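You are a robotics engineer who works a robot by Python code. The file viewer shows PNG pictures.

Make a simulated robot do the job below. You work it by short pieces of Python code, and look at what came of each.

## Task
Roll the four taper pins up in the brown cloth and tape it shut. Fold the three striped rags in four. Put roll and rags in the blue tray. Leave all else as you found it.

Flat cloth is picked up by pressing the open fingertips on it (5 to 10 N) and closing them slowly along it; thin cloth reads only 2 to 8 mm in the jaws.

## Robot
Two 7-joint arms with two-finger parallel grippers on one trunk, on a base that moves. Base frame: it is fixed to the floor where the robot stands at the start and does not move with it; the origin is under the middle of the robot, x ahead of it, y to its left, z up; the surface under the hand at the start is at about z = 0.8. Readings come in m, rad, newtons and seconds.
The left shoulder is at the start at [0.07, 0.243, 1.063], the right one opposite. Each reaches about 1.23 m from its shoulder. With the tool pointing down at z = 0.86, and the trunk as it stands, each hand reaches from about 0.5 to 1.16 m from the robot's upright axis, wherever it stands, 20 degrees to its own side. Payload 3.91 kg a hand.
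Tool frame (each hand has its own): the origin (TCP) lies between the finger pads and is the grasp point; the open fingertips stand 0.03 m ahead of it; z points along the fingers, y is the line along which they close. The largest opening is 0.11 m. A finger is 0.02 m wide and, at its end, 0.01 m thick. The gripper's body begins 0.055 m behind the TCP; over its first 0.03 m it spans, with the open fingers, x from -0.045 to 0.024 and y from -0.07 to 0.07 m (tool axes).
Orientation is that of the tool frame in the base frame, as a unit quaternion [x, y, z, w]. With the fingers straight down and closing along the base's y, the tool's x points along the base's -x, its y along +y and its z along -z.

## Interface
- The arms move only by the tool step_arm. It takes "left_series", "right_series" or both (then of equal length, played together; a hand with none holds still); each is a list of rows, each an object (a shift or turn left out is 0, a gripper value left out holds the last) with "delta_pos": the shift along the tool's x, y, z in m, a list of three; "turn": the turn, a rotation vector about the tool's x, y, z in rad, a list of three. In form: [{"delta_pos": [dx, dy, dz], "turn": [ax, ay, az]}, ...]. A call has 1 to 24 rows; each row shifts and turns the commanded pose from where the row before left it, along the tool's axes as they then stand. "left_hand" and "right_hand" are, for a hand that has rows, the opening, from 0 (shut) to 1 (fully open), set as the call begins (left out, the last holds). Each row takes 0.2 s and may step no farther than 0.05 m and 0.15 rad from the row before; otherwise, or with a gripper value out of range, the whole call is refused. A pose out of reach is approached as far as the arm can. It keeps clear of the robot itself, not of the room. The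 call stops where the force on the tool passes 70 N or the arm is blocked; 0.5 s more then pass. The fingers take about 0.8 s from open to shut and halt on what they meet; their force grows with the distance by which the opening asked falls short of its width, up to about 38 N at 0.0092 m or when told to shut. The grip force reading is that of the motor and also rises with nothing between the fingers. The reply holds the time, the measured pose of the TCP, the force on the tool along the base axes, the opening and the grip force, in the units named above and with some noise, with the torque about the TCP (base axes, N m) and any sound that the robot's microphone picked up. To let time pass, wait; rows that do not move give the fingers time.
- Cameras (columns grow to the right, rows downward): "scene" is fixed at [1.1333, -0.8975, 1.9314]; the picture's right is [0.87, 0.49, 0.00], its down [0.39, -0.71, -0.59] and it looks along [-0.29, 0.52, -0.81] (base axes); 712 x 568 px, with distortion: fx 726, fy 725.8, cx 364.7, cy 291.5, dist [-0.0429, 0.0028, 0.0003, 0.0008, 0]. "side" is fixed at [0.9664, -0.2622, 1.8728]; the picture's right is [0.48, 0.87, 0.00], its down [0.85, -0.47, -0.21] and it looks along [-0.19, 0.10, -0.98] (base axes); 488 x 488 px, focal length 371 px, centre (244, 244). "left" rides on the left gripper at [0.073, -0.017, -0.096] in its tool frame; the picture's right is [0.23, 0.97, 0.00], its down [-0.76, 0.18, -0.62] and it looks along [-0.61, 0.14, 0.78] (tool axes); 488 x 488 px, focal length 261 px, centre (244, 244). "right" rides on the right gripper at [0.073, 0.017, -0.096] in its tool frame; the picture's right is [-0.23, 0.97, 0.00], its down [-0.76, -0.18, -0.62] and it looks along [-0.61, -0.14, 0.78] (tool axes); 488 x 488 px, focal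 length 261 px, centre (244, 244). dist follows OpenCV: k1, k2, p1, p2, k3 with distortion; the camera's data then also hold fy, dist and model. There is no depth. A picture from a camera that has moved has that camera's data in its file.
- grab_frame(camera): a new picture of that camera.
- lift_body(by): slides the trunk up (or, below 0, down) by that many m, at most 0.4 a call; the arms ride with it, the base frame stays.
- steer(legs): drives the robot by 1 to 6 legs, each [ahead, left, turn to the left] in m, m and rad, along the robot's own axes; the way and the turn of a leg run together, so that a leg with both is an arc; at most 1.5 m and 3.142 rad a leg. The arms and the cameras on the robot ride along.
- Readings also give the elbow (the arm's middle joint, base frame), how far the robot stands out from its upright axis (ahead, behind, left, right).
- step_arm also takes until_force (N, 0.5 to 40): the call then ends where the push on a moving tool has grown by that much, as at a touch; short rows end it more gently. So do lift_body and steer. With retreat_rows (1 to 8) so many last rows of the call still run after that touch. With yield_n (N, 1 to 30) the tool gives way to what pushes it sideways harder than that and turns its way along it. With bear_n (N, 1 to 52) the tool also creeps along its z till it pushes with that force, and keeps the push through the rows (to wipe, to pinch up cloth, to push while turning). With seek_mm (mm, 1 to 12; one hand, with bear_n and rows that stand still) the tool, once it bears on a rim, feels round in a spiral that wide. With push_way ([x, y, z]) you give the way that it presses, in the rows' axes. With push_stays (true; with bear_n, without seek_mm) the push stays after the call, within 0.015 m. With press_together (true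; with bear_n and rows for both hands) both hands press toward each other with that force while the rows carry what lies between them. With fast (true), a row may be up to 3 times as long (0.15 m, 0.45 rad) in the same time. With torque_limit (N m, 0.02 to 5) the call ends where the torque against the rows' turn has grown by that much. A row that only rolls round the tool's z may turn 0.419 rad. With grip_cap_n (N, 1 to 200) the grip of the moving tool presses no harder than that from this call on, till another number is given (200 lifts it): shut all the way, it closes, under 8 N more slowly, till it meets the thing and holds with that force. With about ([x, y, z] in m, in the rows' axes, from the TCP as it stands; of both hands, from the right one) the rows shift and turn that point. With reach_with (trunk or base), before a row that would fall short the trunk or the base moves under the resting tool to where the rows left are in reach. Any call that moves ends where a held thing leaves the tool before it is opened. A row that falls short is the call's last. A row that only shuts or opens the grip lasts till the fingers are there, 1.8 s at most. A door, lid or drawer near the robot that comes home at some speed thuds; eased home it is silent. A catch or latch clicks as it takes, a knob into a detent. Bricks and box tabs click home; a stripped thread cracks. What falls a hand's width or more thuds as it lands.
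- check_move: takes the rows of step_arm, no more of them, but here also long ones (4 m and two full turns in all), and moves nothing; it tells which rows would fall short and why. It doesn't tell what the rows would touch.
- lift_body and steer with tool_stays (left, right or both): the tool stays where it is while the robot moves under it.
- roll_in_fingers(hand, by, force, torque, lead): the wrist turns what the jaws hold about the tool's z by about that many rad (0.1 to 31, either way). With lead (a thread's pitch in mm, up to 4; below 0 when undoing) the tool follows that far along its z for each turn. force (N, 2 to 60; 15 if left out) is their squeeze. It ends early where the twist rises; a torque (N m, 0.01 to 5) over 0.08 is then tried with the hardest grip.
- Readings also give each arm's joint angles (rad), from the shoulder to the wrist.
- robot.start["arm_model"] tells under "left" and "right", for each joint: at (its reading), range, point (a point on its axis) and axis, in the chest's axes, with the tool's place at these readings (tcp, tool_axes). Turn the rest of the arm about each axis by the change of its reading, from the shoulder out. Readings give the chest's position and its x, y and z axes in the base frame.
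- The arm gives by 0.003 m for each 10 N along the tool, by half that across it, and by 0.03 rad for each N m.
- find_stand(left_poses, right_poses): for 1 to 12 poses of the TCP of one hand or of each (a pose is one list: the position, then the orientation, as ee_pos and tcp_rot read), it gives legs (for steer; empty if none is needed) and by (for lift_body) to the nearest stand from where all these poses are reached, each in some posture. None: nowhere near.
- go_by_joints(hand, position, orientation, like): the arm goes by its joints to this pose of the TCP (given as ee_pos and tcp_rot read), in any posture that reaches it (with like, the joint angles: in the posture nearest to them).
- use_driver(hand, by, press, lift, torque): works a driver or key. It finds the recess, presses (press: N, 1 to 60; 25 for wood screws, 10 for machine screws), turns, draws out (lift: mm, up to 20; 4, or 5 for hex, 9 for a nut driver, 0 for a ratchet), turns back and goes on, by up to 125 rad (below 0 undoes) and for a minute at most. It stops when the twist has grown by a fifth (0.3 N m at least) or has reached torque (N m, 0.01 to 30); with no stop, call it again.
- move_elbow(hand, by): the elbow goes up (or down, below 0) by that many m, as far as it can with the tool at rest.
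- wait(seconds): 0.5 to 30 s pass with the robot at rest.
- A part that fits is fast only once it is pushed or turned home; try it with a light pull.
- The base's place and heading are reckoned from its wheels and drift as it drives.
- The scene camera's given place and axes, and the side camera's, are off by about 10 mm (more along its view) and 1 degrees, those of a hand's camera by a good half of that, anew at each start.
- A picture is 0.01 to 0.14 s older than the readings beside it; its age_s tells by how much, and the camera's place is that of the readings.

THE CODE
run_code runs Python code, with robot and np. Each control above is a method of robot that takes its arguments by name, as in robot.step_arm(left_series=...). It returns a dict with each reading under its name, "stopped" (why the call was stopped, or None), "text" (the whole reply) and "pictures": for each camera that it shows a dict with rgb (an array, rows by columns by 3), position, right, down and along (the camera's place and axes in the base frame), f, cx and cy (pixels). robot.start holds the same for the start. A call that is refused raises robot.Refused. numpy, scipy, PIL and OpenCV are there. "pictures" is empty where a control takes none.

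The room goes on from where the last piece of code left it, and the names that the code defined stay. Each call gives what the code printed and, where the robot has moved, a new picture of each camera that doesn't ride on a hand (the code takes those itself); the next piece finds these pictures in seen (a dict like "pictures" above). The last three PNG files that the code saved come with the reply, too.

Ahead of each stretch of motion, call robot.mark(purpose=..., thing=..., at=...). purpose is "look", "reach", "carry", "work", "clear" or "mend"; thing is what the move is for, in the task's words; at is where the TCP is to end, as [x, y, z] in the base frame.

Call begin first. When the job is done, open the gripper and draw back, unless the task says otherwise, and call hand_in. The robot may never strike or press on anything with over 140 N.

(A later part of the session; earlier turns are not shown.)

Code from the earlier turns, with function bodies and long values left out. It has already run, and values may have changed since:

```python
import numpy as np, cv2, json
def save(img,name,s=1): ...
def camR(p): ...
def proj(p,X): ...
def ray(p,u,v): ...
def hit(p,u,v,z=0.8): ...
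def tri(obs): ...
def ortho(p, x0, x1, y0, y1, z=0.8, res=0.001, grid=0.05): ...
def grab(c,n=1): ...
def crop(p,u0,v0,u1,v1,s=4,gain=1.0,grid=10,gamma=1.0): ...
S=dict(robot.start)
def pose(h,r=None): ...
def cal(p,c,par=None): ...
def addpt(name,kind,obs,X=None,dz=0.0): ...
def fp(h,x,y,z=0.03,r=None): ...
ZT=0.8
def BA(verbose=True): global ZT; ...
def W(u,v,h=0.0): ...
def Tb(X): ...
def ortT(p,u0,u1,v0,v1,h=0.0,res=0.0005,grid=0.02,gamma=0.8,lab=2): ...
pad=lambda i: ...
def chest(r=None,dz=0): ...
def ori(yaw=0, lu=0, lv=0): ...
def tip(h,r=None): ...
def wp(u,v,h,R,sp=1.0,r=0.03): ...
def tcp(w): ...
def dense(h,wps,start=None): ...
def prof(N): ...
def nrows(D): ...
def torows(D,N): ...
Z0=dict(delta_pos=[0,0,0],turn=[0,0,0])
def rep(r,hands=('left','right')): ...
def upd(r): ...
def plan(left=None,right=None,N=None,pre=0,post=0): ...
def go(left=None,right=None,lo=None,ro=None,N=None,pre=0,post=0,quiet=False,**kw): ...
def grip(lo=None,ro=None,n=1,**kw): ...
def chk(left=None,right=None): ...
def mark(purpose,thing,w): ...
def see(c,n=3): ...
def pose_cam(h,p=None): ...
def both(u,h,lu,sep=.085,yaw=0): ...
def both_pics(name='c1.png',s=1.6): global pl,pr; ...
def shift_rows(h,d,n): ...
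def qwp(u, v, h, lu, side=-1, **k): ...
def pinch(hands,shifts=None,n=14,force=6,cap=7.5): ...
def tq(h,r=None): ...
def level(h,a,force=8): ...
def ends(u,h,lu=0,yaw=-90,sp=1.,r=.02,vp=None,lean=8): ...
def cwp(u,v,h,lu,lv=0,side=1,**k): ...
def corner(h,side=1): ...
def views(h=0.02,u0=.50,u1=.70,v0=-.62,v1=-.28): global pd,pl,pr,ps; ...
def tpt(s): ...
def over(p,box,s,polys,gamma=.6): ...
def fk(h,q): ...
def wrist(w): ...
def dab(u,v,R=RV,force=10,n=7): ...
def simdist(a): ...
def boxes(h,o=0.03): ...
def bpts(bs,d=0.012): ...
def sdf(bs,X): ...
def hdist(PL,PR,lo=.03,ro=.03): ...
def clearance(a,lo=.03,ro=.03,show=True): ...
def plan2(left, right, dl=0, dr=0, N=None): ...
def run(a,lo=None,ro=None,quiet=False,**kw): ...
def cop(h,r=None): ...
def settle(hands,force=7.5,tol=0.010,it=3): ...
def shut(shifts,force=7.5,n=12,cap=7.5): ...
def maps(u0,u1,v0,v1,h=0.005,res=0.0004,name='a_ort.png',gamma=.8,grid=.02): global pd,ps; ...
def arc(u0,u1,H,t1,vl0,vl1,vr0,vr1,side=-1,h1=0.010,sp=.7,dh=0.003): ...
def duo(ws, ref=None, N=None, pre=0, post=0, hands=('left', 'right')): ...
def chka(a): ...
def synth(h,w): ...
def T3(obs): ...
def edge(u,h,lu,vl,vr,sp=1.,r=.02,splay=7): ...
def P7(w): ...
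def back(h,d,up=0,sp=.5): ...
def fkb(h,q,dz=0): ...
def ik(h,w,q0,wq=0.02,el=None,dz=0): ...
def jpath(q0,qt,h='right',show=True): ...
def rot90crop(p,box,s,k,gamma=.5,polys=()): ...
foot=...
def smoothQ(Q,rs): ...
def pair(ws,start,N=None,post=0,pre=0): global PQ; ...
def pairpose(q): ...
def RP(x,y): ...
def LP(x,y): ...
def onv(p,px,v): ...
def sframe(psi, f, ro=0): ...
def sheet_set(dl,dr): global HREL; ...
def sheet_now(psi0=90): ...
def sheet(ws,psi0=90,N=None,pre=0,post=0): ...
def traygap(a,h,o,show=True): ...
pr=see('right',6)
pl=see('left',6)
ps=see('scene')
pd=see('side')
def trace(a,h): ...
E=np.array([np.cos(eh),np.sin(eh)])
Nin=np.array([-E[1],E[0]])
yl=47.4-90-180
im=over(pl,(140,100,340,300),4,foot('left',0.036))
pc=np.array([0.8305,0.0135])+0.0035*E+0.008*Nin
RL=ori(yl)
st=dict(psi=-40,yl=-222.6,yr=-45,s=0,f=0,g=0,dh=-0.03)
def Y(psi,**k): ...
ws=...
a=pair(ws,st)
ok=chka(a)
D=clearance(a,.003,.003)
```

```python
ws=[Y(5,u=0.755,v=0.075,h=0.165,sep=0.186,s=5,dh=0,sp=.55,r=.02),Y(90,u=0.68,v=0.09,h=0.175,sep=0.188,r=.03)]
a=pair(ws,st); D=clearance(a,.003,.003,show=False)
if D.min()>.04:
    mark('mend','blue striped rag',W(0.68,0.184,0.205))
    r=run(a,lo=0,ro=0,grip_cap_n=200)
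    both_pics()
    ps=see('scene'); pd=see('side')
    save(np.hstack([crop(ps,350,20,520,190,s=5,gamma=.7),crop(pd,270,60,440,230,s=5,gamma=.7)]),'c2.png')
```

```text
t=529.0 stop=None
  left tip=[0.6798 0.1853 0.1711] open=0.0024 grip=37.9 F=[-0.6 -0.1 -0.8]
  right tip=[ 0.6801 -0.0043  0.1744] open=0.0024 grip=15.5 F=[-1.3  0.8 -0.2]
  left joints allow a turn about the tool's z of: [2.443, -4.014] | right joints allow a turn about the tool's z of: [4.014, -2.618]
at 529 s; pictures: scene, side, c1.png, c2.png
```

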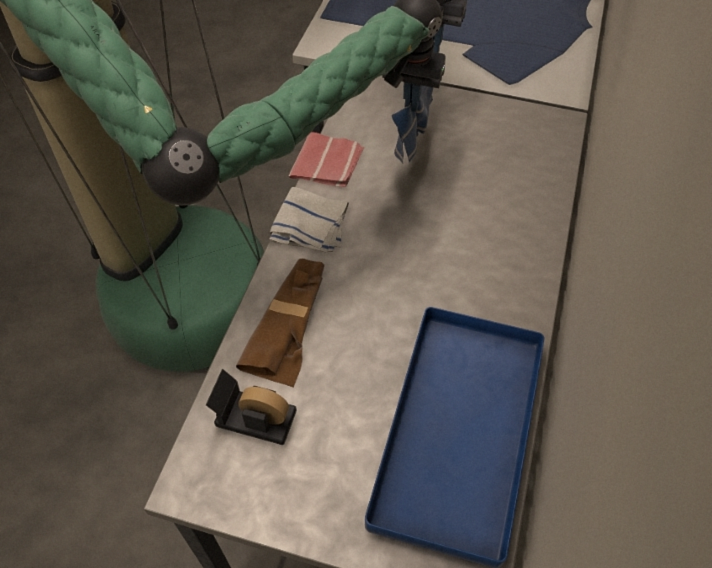

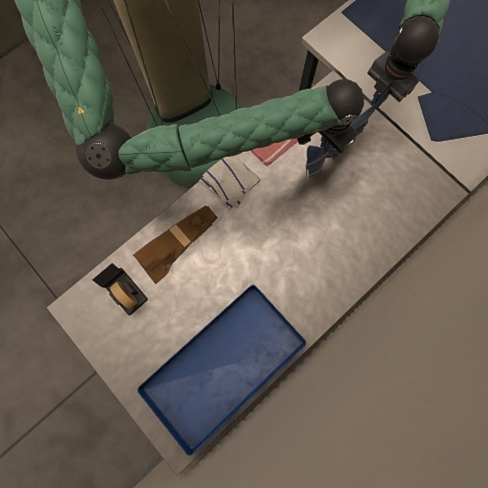

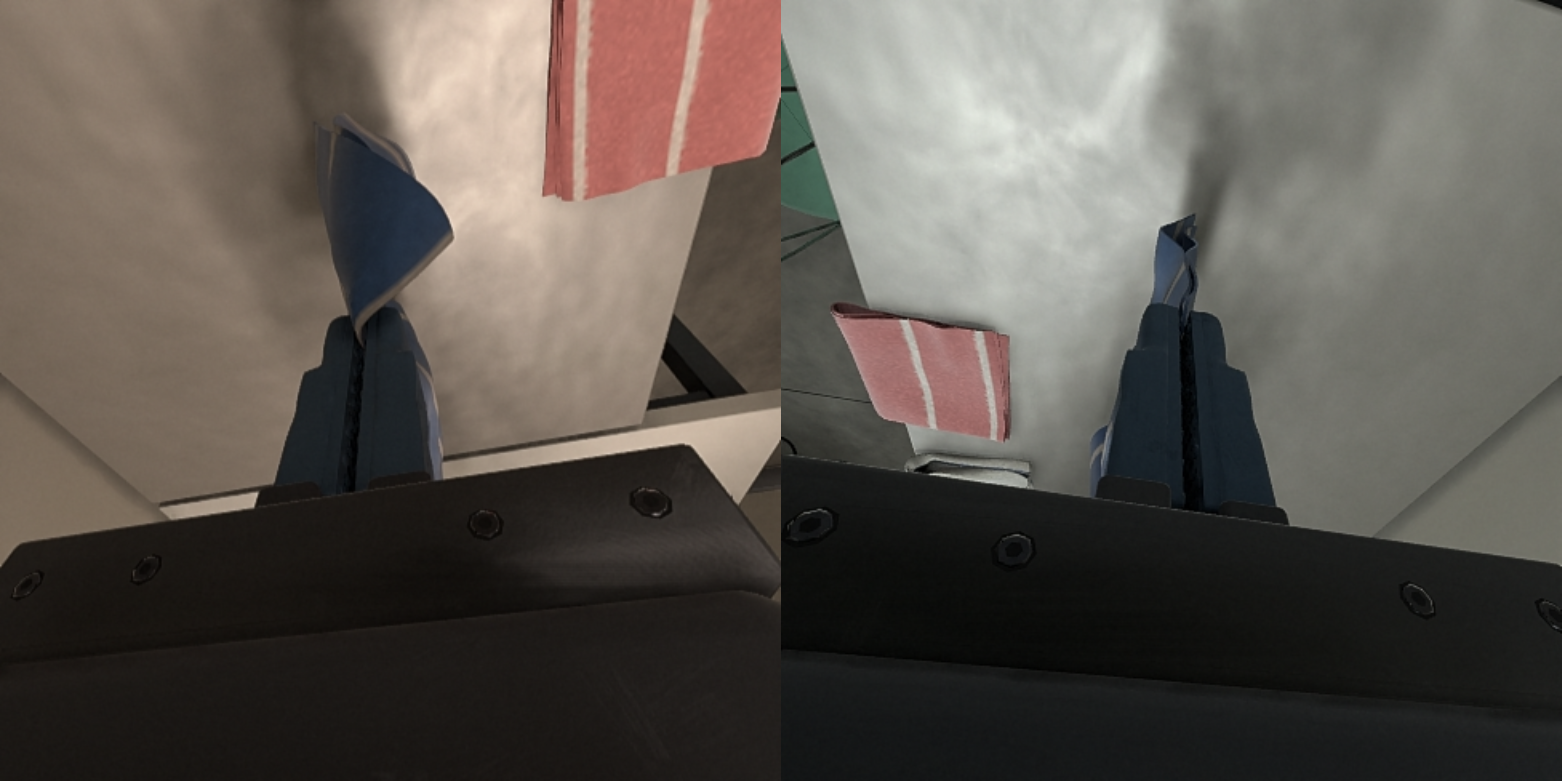

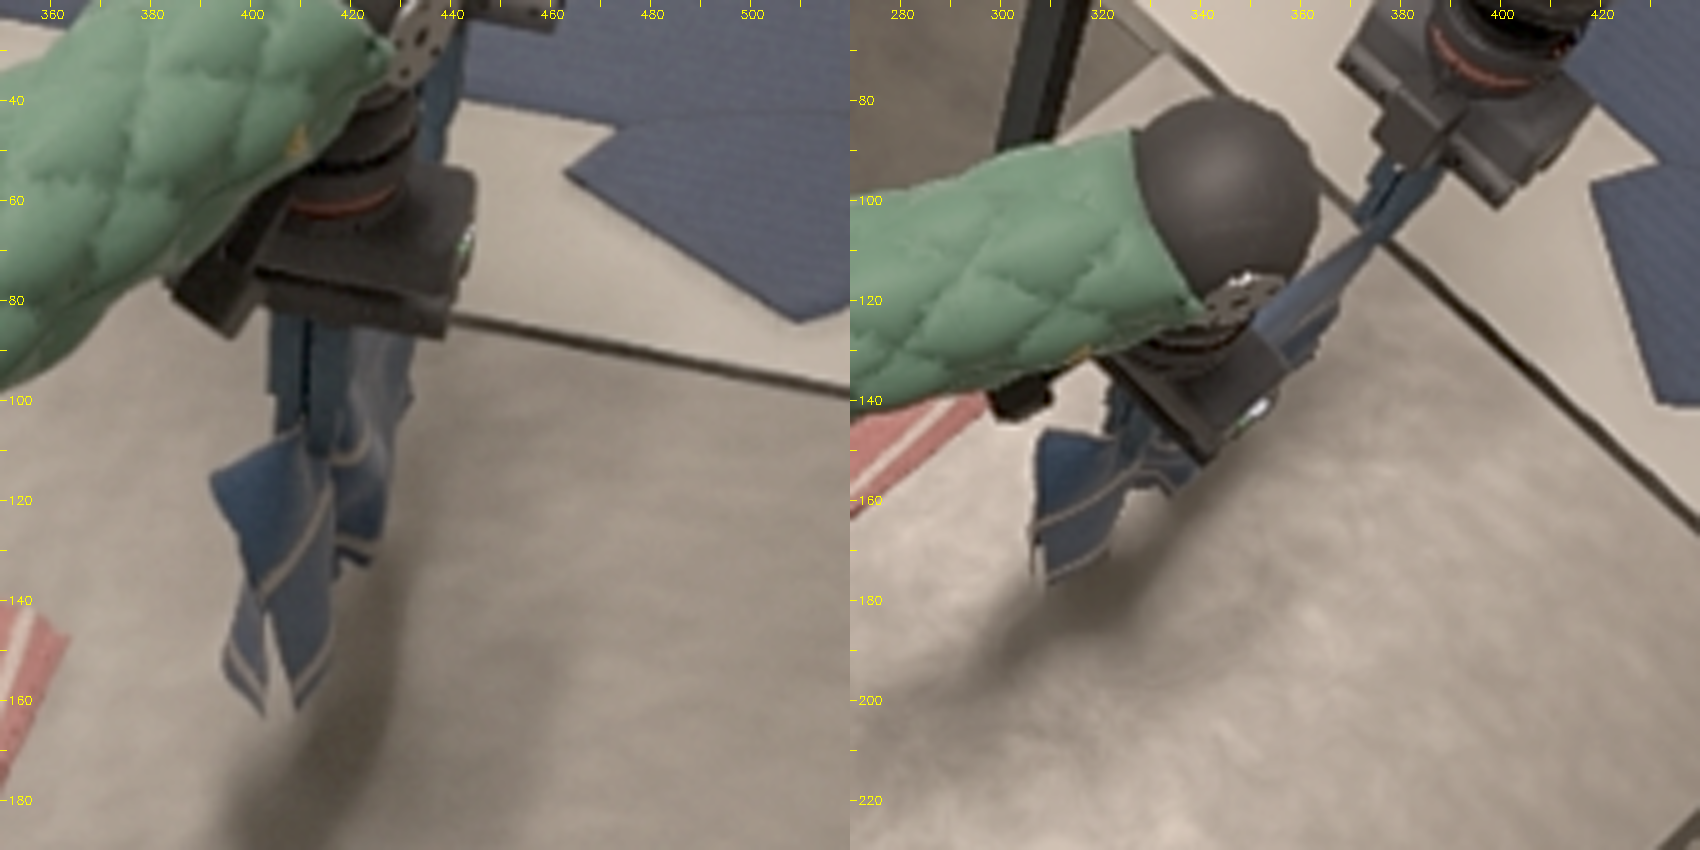

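```python
save(np.hstack([crop(pl,210,110,290,210,s=8,gamma=.5),crop(pr,180,60,300,220,s=5,gamma=.5)]),'c1.png')
tl=tip('left')
for px in [(258,133.5),(238,142)]:
    for hh in (0.045,0.05,0.055): print(px,Tb(hit(pl,*px,ZT+hh)).round(4))
print('far corners',T3([(ps,402.5,163),(pr,213,71)]),T3([(ps,408.5,162),(pr,196.5,76)]))
print('ridge end',T3([(ps,392,116),(pr,283,148),(pd,308.5,146)]))
```

```text
(258, 133.5) [0.689  0.1797 0.045 ]
(258, 133.5) [0.6884 0.1815 0.05  ]
(258, 133.5) [0.6879 0.1833 0.055 ]
(238, 142) [0.6732 0.1681 0.045 ]
(238, 142) [0.673  0.1701 0.05  ]
(238, 142) [0.6728 0.1722 0.055 ]
far corners (array([ 0.6808, -0.0519,  0.0638]), array([0.0014, 0.0014])) (array([ 0.693 , -0.0526,  0.0707]), array([0.0009, 0.0009]))
ridge end (array([ 0.6465, -0.0289,  0.1632]), array([0.0004, 0.0018, 0.0018]))
at 529 s; pictures: c1.png
```

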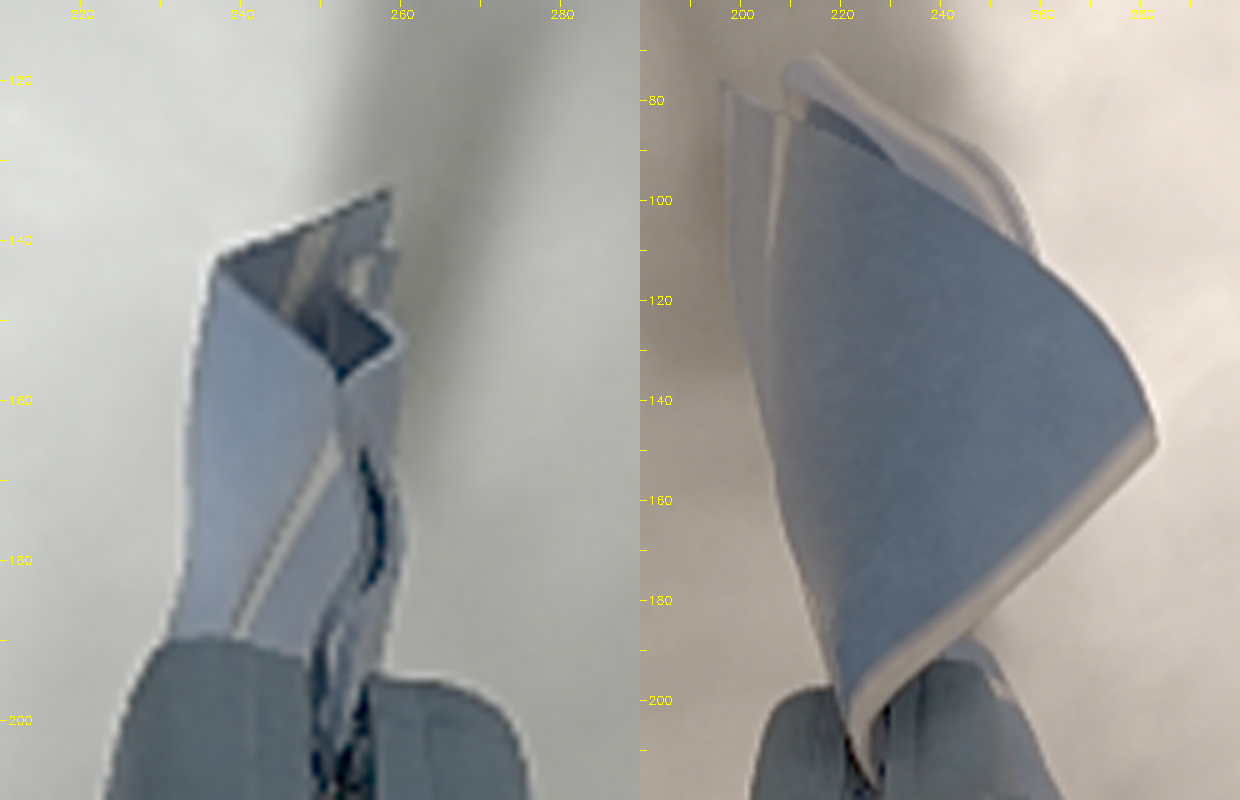

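```python
st=dict(PQ)
ws=[Y(180,u=0.539,v=0.072,h=0.15,sep=0.193,r=.012),Y(180,v=0.078,h=0.122,f=-3,sp=.3,r=.008),Y(180,v=0.113,h=0.10,f=-12,sp=.3,r=.015),Y(180,v=0.15,h=0.07,f=-23,sp=.3,r=.015),Y(180,v=0.18,h=0.04,f=-33,sp=.3,r=.012),Y(180,v=0.2,h=0.02,f=-40,sp=.25)]
a=pair(ws,st); ok=chka(a); D=clearance(a,.003,.003)
print(trace(a,'left').round(3)[::2])
```

```text
28 rows: right hand would fall short: row 13, 14 (row 13: the arm would meet the robot's body; short by 0.015 m and 0.052 rad; the last pose is in reach with the trunk moved by -0.45 m; with reach_with the robot looks for a place from which the rows are in reach)
hand gap mm [115 115 116 116 116 116 117 117 117 118 118 118 118 117 117 116 115 115
 114 113 112 111 111 110 109 108 107 107] | body low [0.042 0.038] max u [0.738 0.774]
[[0.666 0.184 0.17 ]
 [0.615 0.176 0.166]
 [0.568 0.16  0.163]
 [0.524 0.139 0.159]
 [0.486 0.114 0.155]
 [0.454 0.085 0.152]
 [0.443 0.076 0.132]
 [0.443 0.092 0.113]
 [0.443 0.112 0.1  ]
 [0.443 0.131 0.086]
 [0.443 0.149 0.07 ]
 [0.443 0.167 0.053]
 [0.443 0.183 0.037]
 [0.443 0.197 0.023]]
at 529 s; pictures: scene, side
```

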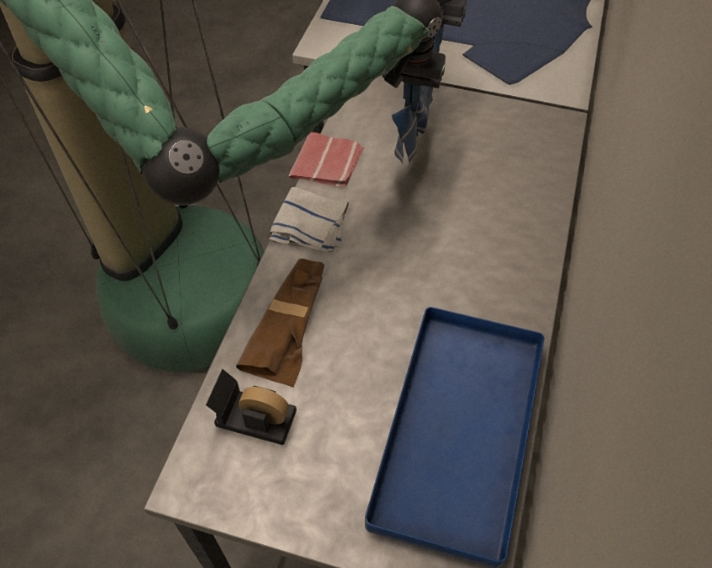

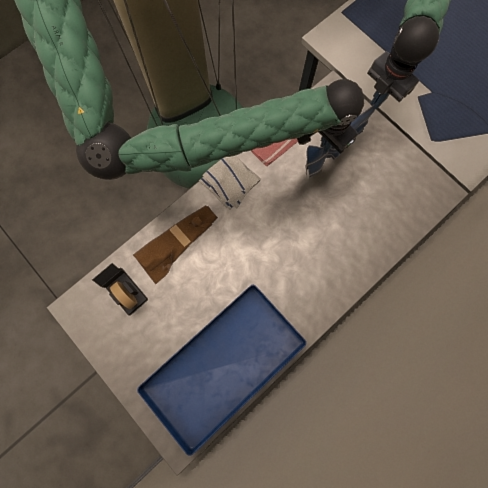

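```python
v0=0.218
ws=[Y(180,u=0.539,v=v0+0.003,h=0.15,sep=0.193,f=0,r=.012),Y(180,v=v0-0.003,h=0.122,f=3,sp=.3,r=.008),Y(180,v=v0-0.038,h=0.10,f=12,sp=.3,r=.015),Y(180,v=v0-0.075,h=0.07,f=22,sp=.3,r=.015),Y(180,v=v0-0.105,h=0.04,f=32,sp=.3,r=.012),Y(180,v=v0-0.126,h=0.021,f=38,sp=.25)]
a=pair(ws,st); ok=chka(a); D=clearance(a,.003,.003)
print(trace(a,'left').round(3)[::2]); print(trace(a,'right').round(3)[::4])
```

```text
28 rows: every row is in reach
hand gap mm [115 115 116 116 116 116 117 117 117 118 118 118 118 117 117 116 115 115
 114 113 113 112 111 110 109 109 108 108] | body low [0.047 0.043] max u [0.738 0.774]
[[0.666 0.191 0.17 ]
 [0.616 0.209 0.166]
 [0.568 0.22  0.163]
 [0.524 0.225 0.159]
 [0.486 0.225 0.155]
 [0.455 0.223 0.152]
 [0.443 0.217 0.132]
 [0.443 0.202 0.114]
 [0.443 0.182 0.101]
 [0.443 0.162 0.086]
 [0.443 0.144 0.07 ]
 [0.443 0.127 0.054]
 [0.443 0.11  0.038]
 [0.443 0.095 0.024]]
[[0.68  0.002 0.173]
 [0.68  0.065 0.165]
 [0.663 0.151 0.156]
 [0.635 0.217 0.132]
 [0.635 0.182 0.101]
 [0.635 0.144 0.07 ]
 [0.635 0.11  0.038]]
at 529 s; pictures: scene, side
```

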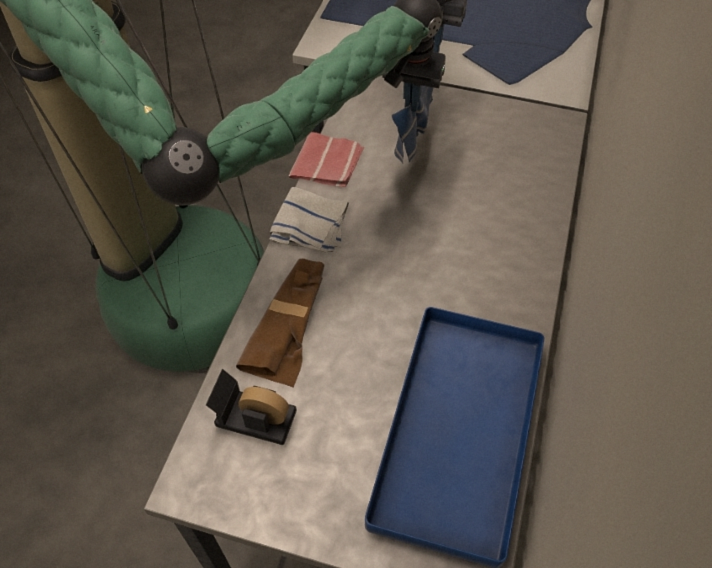

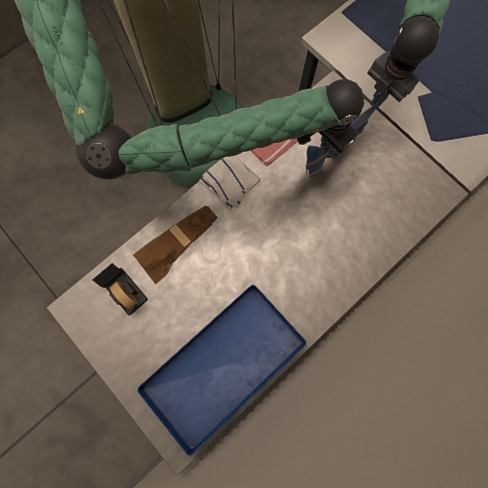

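```python
a=pair(ws[:1],st); D=clearance(a,.003,.003,show=False)
if D.min()>.04:
    mark('mend','blue striped rag',W(0.443,0.22,0.18))
    r=run(a)
    both_pics()
    ps=see('scene'); pd=see('side')
    save(np.hstack([crop(ps,300,0,470,170,s=5,gamma=.7),crop(pd,260,20,430,190,s=5,gamma=.7)]),'c2.png')
```

```text
t=532.3 stop=None
  left tip=[0.4428 0.221  0.1507] open=0.0024 grip=37.9 F=[ 2.4  0.7 -0.5]
  right tip=[0.6351 0.2212 0.1503] open=0.0024 grip=14.9 F=[-3.5 -0.2 -0.4]
  left joints allow a turn about the tool's z of: [4.538, -2.967] | right joints allow a turn about the tool's z of: [3.665, -1.222]
at 533 s; pictures: scene, side, c1.png, c2.png
```

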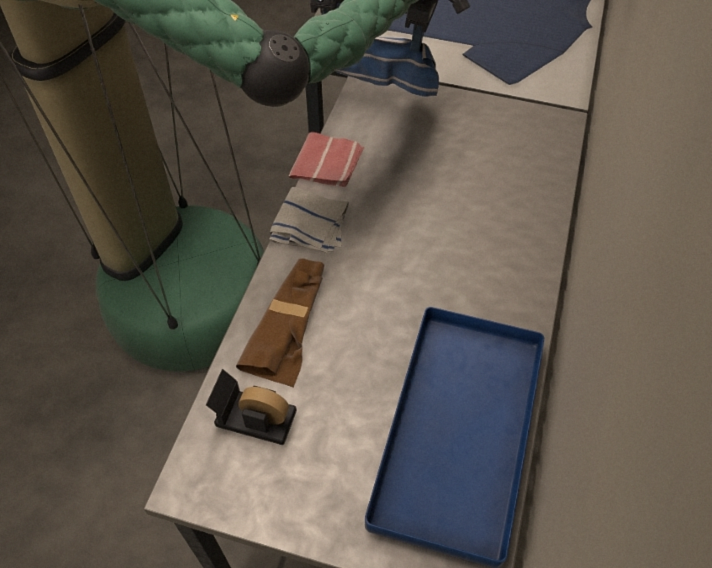

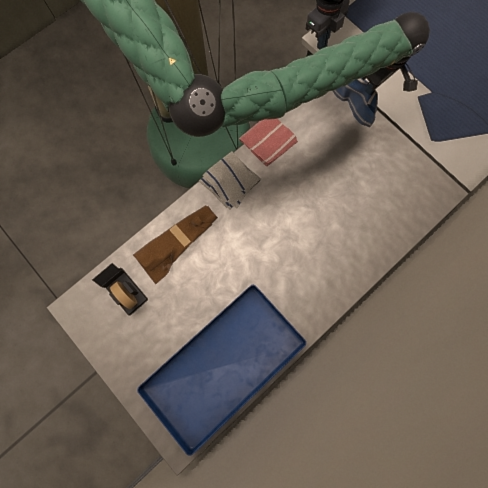

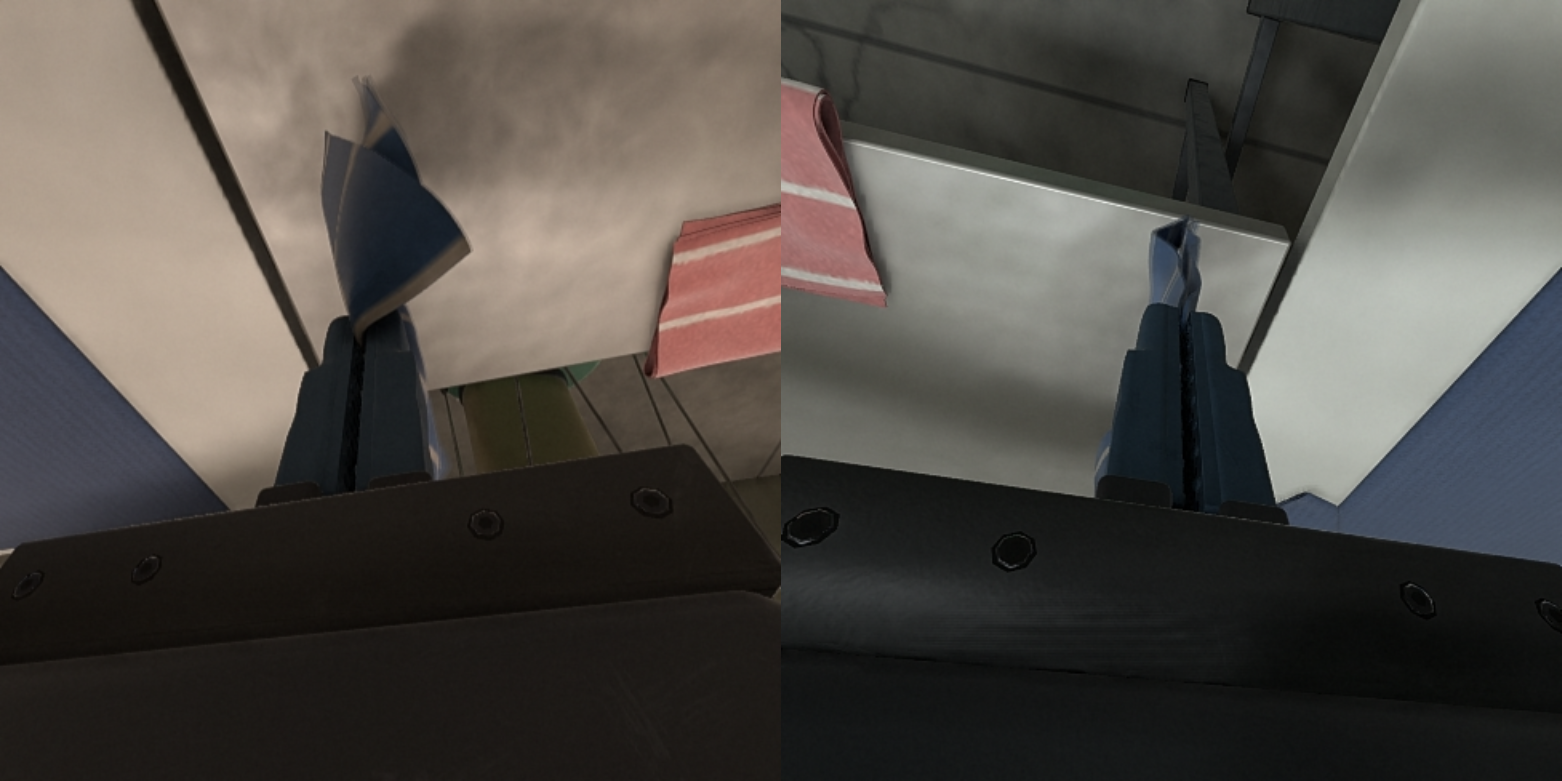

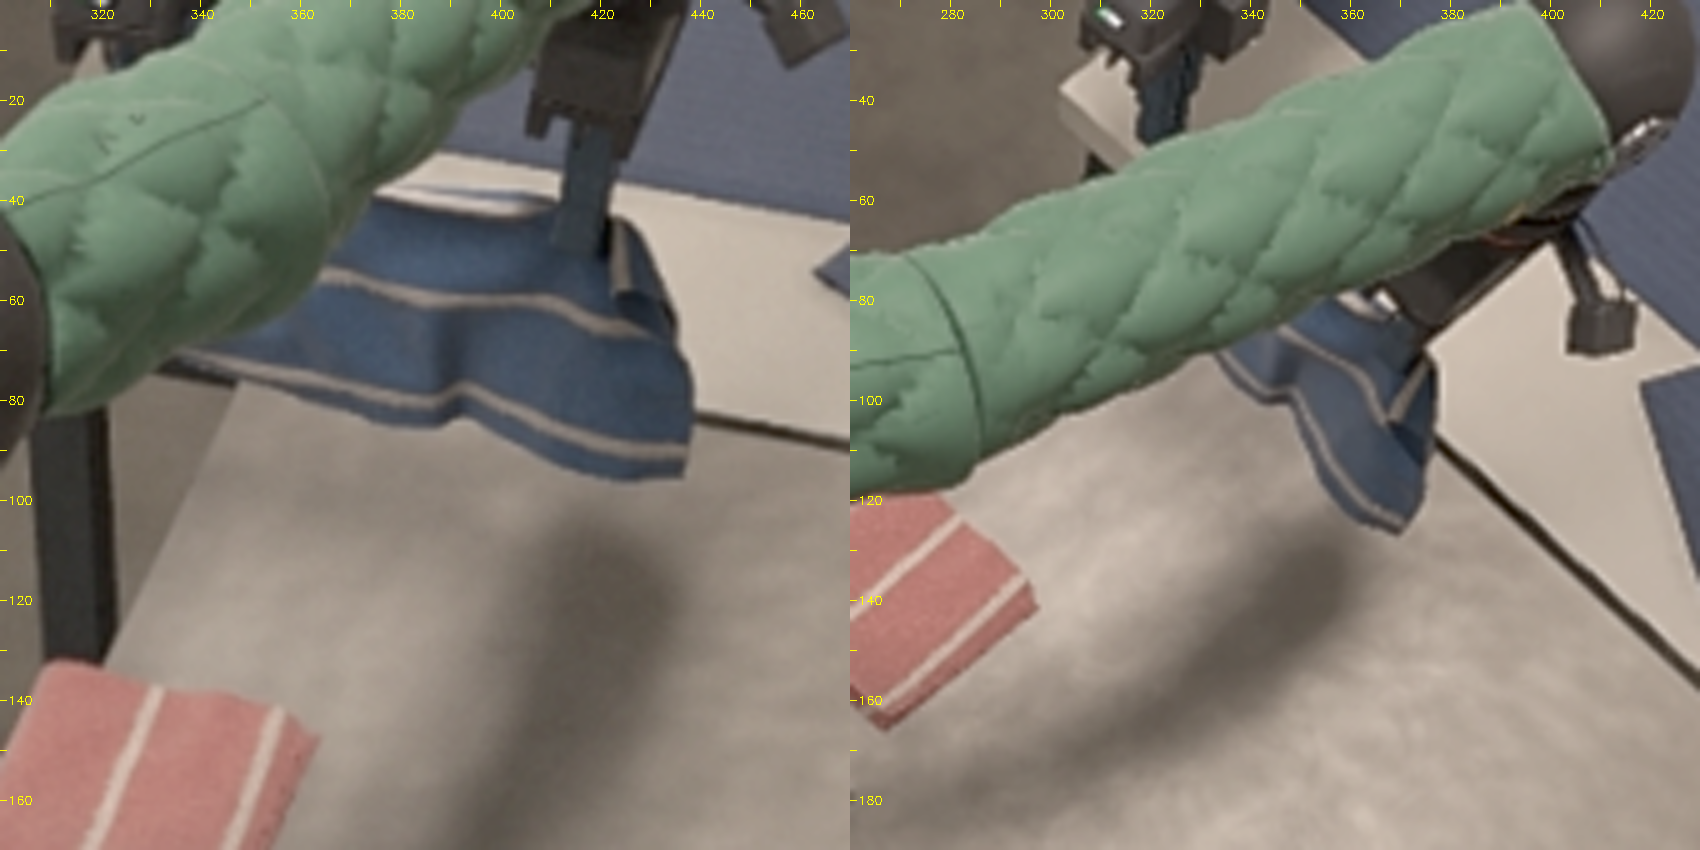

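```python
st=dict(PQ); w2=[dict(w) for w in ws[1:]]; w2[0].update(u=0.5375,sep=0.191)
a=pair(w2,st); ok=chka(a); D=clearance(a,.003,.003)
if ok and D.min()>.04:
    mark('mend','blue striped rag',W(0.442,0.075,0.045))
    r=run(a)
    both_pics()
    maps(0.40,0.76,-0.06,0.32,res=0.0004)
```

```text
17 rows: every row is in reach
hand gap mm [117 116 115 115 114 113 113 112 111 111 110 109 108 107 106 106 106] | body low [0.047 0.043] max u [0.485 0.753]
t=537.1 stop=None
  left tip=[0.4421 0.0928 0.0218] open=0.0024 grip=38.9 F=[ 1.   0.1 -0.7]
  right tip=[0.6335 0.0919 0.0209] open=0.0024 grip=15.1 F=[-2.5  0.1 -0.4]
  left joints allow a turn about the tool's z of: [5.061, -1.222] | right joints allow a turn about the tool's z of: [5.585, -0.698]
at 537 s; pictures: scene, side, c1.png, a_ort.png
```

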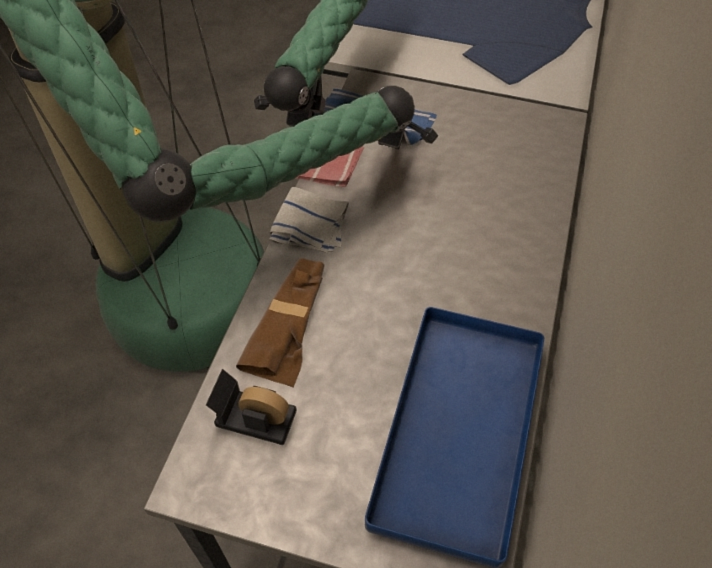

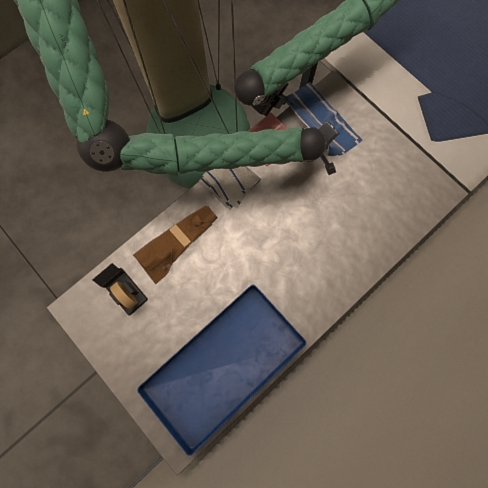

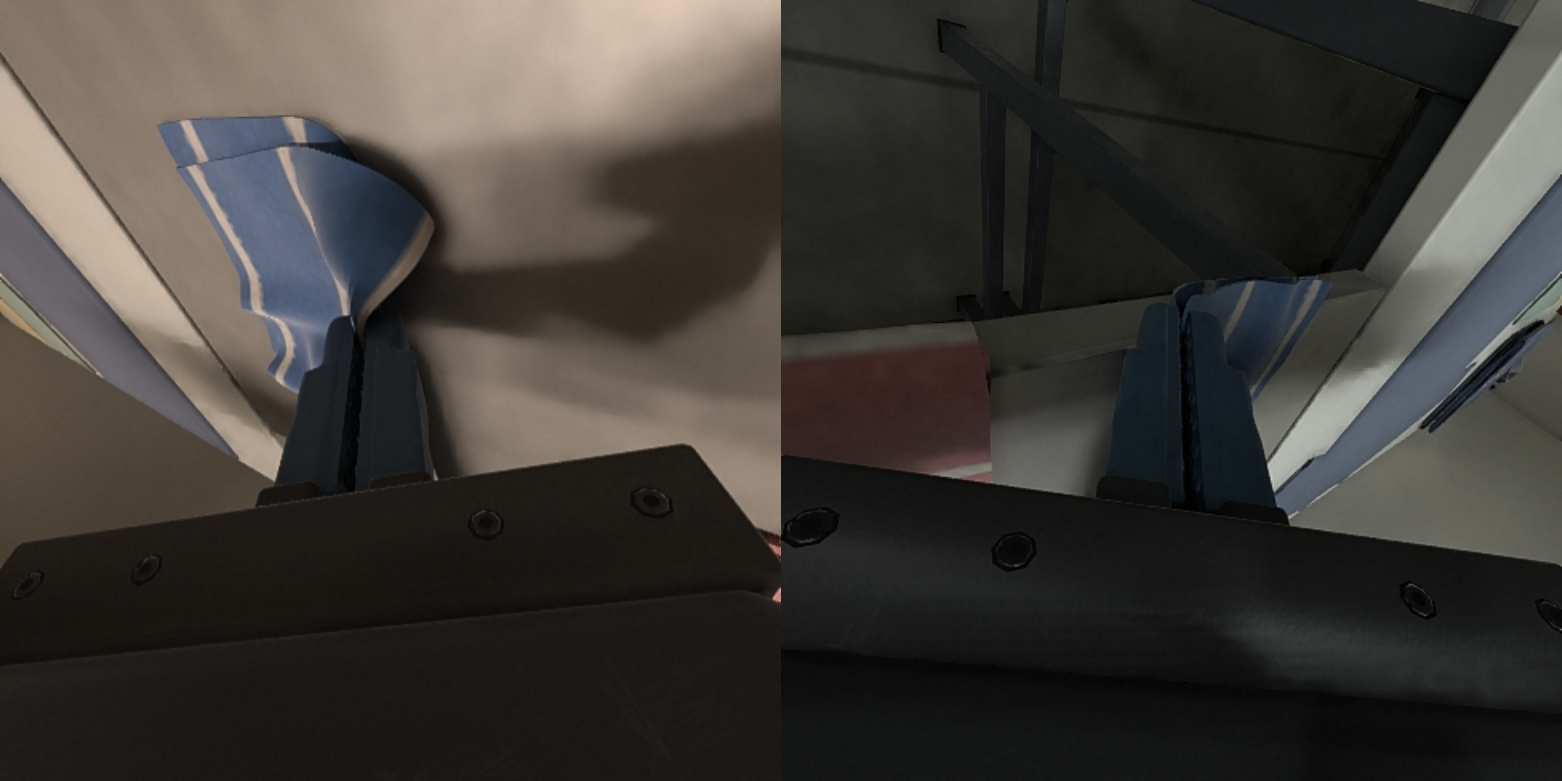

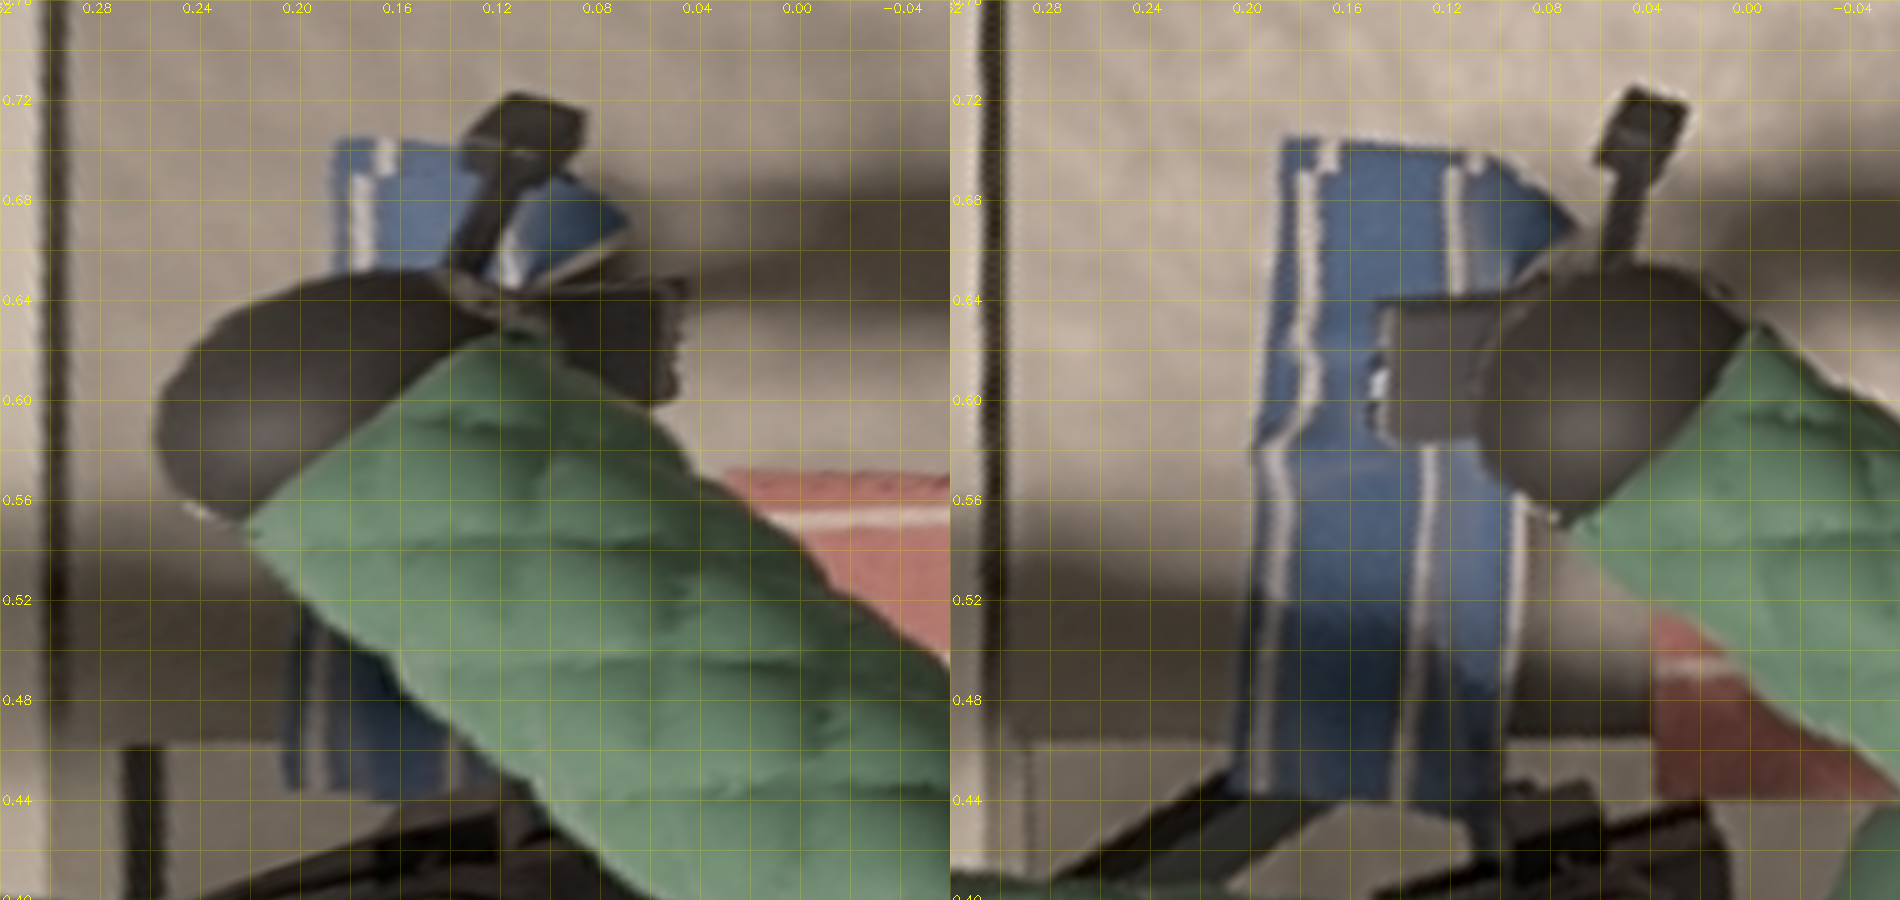

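```python
hl,hr=edge(0.405,0.008,-78,0.188,0.106,sp=.6)
L=[back('left',0.045),wp(0.405,0.11,0.095,ori(-35,-22,-18)),wp(0.385,0.185,0.05,ori(-90,-62,7)),hl]
Rr_=[back('right',0.045),wp(0.56,0.06,0.10,ori(145,-5,-28)),wp(0.42,0.085,0.075,ori(90,-52,-12)),hr]
a=plan2(L,Rr_,dl=0,dr=0); ok=chka(a); D=clearance(a,.042,.042)
print(trace(a,'left').round(3)[::2]); print(trace(a,'right').round(3)[::2])
```

```text
18 rows: every row is in reach
hand gap mm [108 111 108 100  92  84  75  63  50  38  29  21  16  13  20  25  17  13] | body low [0.057 0.052] max u [0.485 0.753]
[[0.441 0.085 0.032]
 [0.434 0.071 0.062]
 [0.42  0.091 0.079]
 [0.407 0.112 0.087]
 [0.4   0.128 0.084]
 [0.395 0.146 0.074]
 [0.391 0.163 0.063]
 [0.389 0.177 0.051]
 [0.4   0.187 0.017]]
[[0.634 0.084 0.031]
 [0.626 0.064 0.062]
 [0.589 0.062 0.084]
 [0.551 0.062 0.096]
 [0.514 0.068 0.092]
 [0.477 0.075 0.085]
 [0.441 0.081 0.078]
 [0.417 0.091 0.056]
 [0.407 0.103 0.017]]
at 537 s; pictures: scene, side
```

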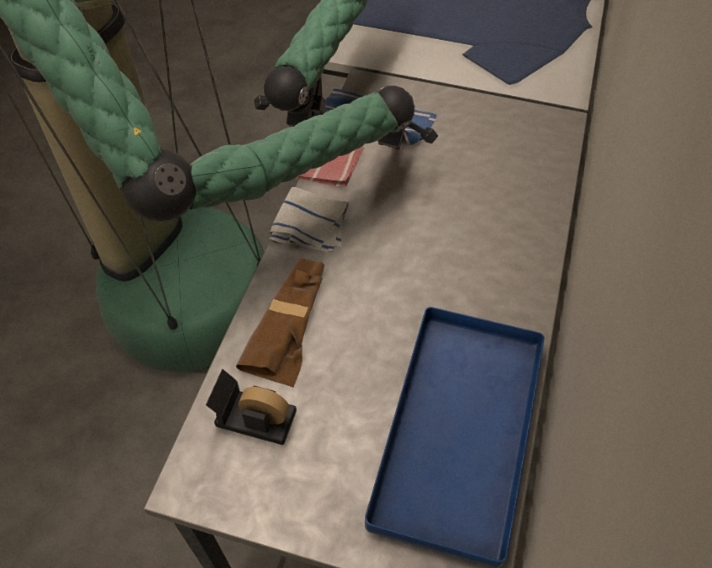

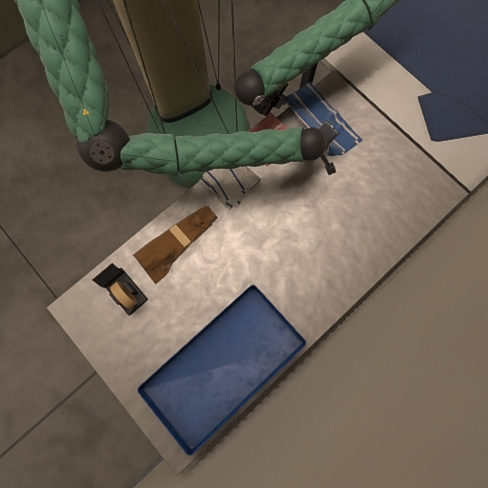

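```python
def edge2(u,h,lu,vl=0.188,vr=0.106,sp=1.,r=.02,sl=7,sr=12):
    return wp(u,vl,h,ori(-90,lu,sl),sp=sp,r=r),wp(u,vr,h,ori(-270,lu,-sr),sp=sp,r=r)
hl,hr=edge2(0.405,0.008,-78,sp=.6)
L=[back('left',0.045),wp(0.405,0.125,0.09,ori(-35,-22,-15)),wp(0.385,0.185,0.05,ori(-90,-62,7)),hl]
Rr_=[back('right',0.045),wp(0.56,0.045,0.10,ori(145,-5,-30)),wp(0.42,0.065,0.075,ori(90,-52,-18)),hr]
a=plan2(L,Rr_,dl=0,dr=0); ok=chka(a); D=clearance(a,.042,.042)
if ok and D.min()>0.018:
    mark('clear','blue striped rag',W(0.43,0.065,0.085))
    n1=4
    a1={k:[Z0]*3+v[:n1] for k,v in a.items()}; a2={k:v[n1:] for k,v in a.items()}
    r=run(a1,lo=0.013,ro=0.013)
    if not r['stopped']:
        mark('mend','blue striped rag',W(0.376,0.188,0.014))
        r=run(a2,lo=0.042,ro=0.042)
    both_pics()
    maps(0.40,0.76,-0.06,0.32,res=0.0004)
    print(Tb(np.array(S['left_elbow'])),Tb(np.array(S['right_elbow'])))
```

```text
18 rows: every row is in reach
hand gap mm [108 111 111 104  99  96  93  83  72  62  54  47  42  38  42  41  27  22] | body low [0.057 0.052] max u [0.485 0.753]
t=539.4 stop=None
  left tip=[0.4273 0.0855 0.0683] open=0.0132 grip=0.1 F=[-0.2  0.4 -0.6]
  right tip=[0.6093 0.0569 0.0726] open=0.0135 grip=0.0 F=[-0.8 -0.7 -0.5]
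  left joints allow a turn about the tool's z of: [5.061, -1.222] | right joints allow a turn about the tool's z of: [5.236, -1.047]
t=542.7 stop=None
  left tip=[0.4048 0.1871 0.0074] open=0.0424 grip=0.0 F=[-1.1  0.8 -0.3]
  right tip=[0.4055 0.1063 0.0075] open=0.0424 grip=0.0 F=[-0.9 -0.5 -0.1]
  left joints allow a turn about the tool's z of: [3.84, -2.443] | right joints allow a turn about the tool's z of: [2.967, -3.142]
[0.37359347 0.57408442 0.34811593] [-0.07549624 -0.35203028  0.14811593]
at 543 s; pictures: scene, side, c1.png, a_ort.png
```

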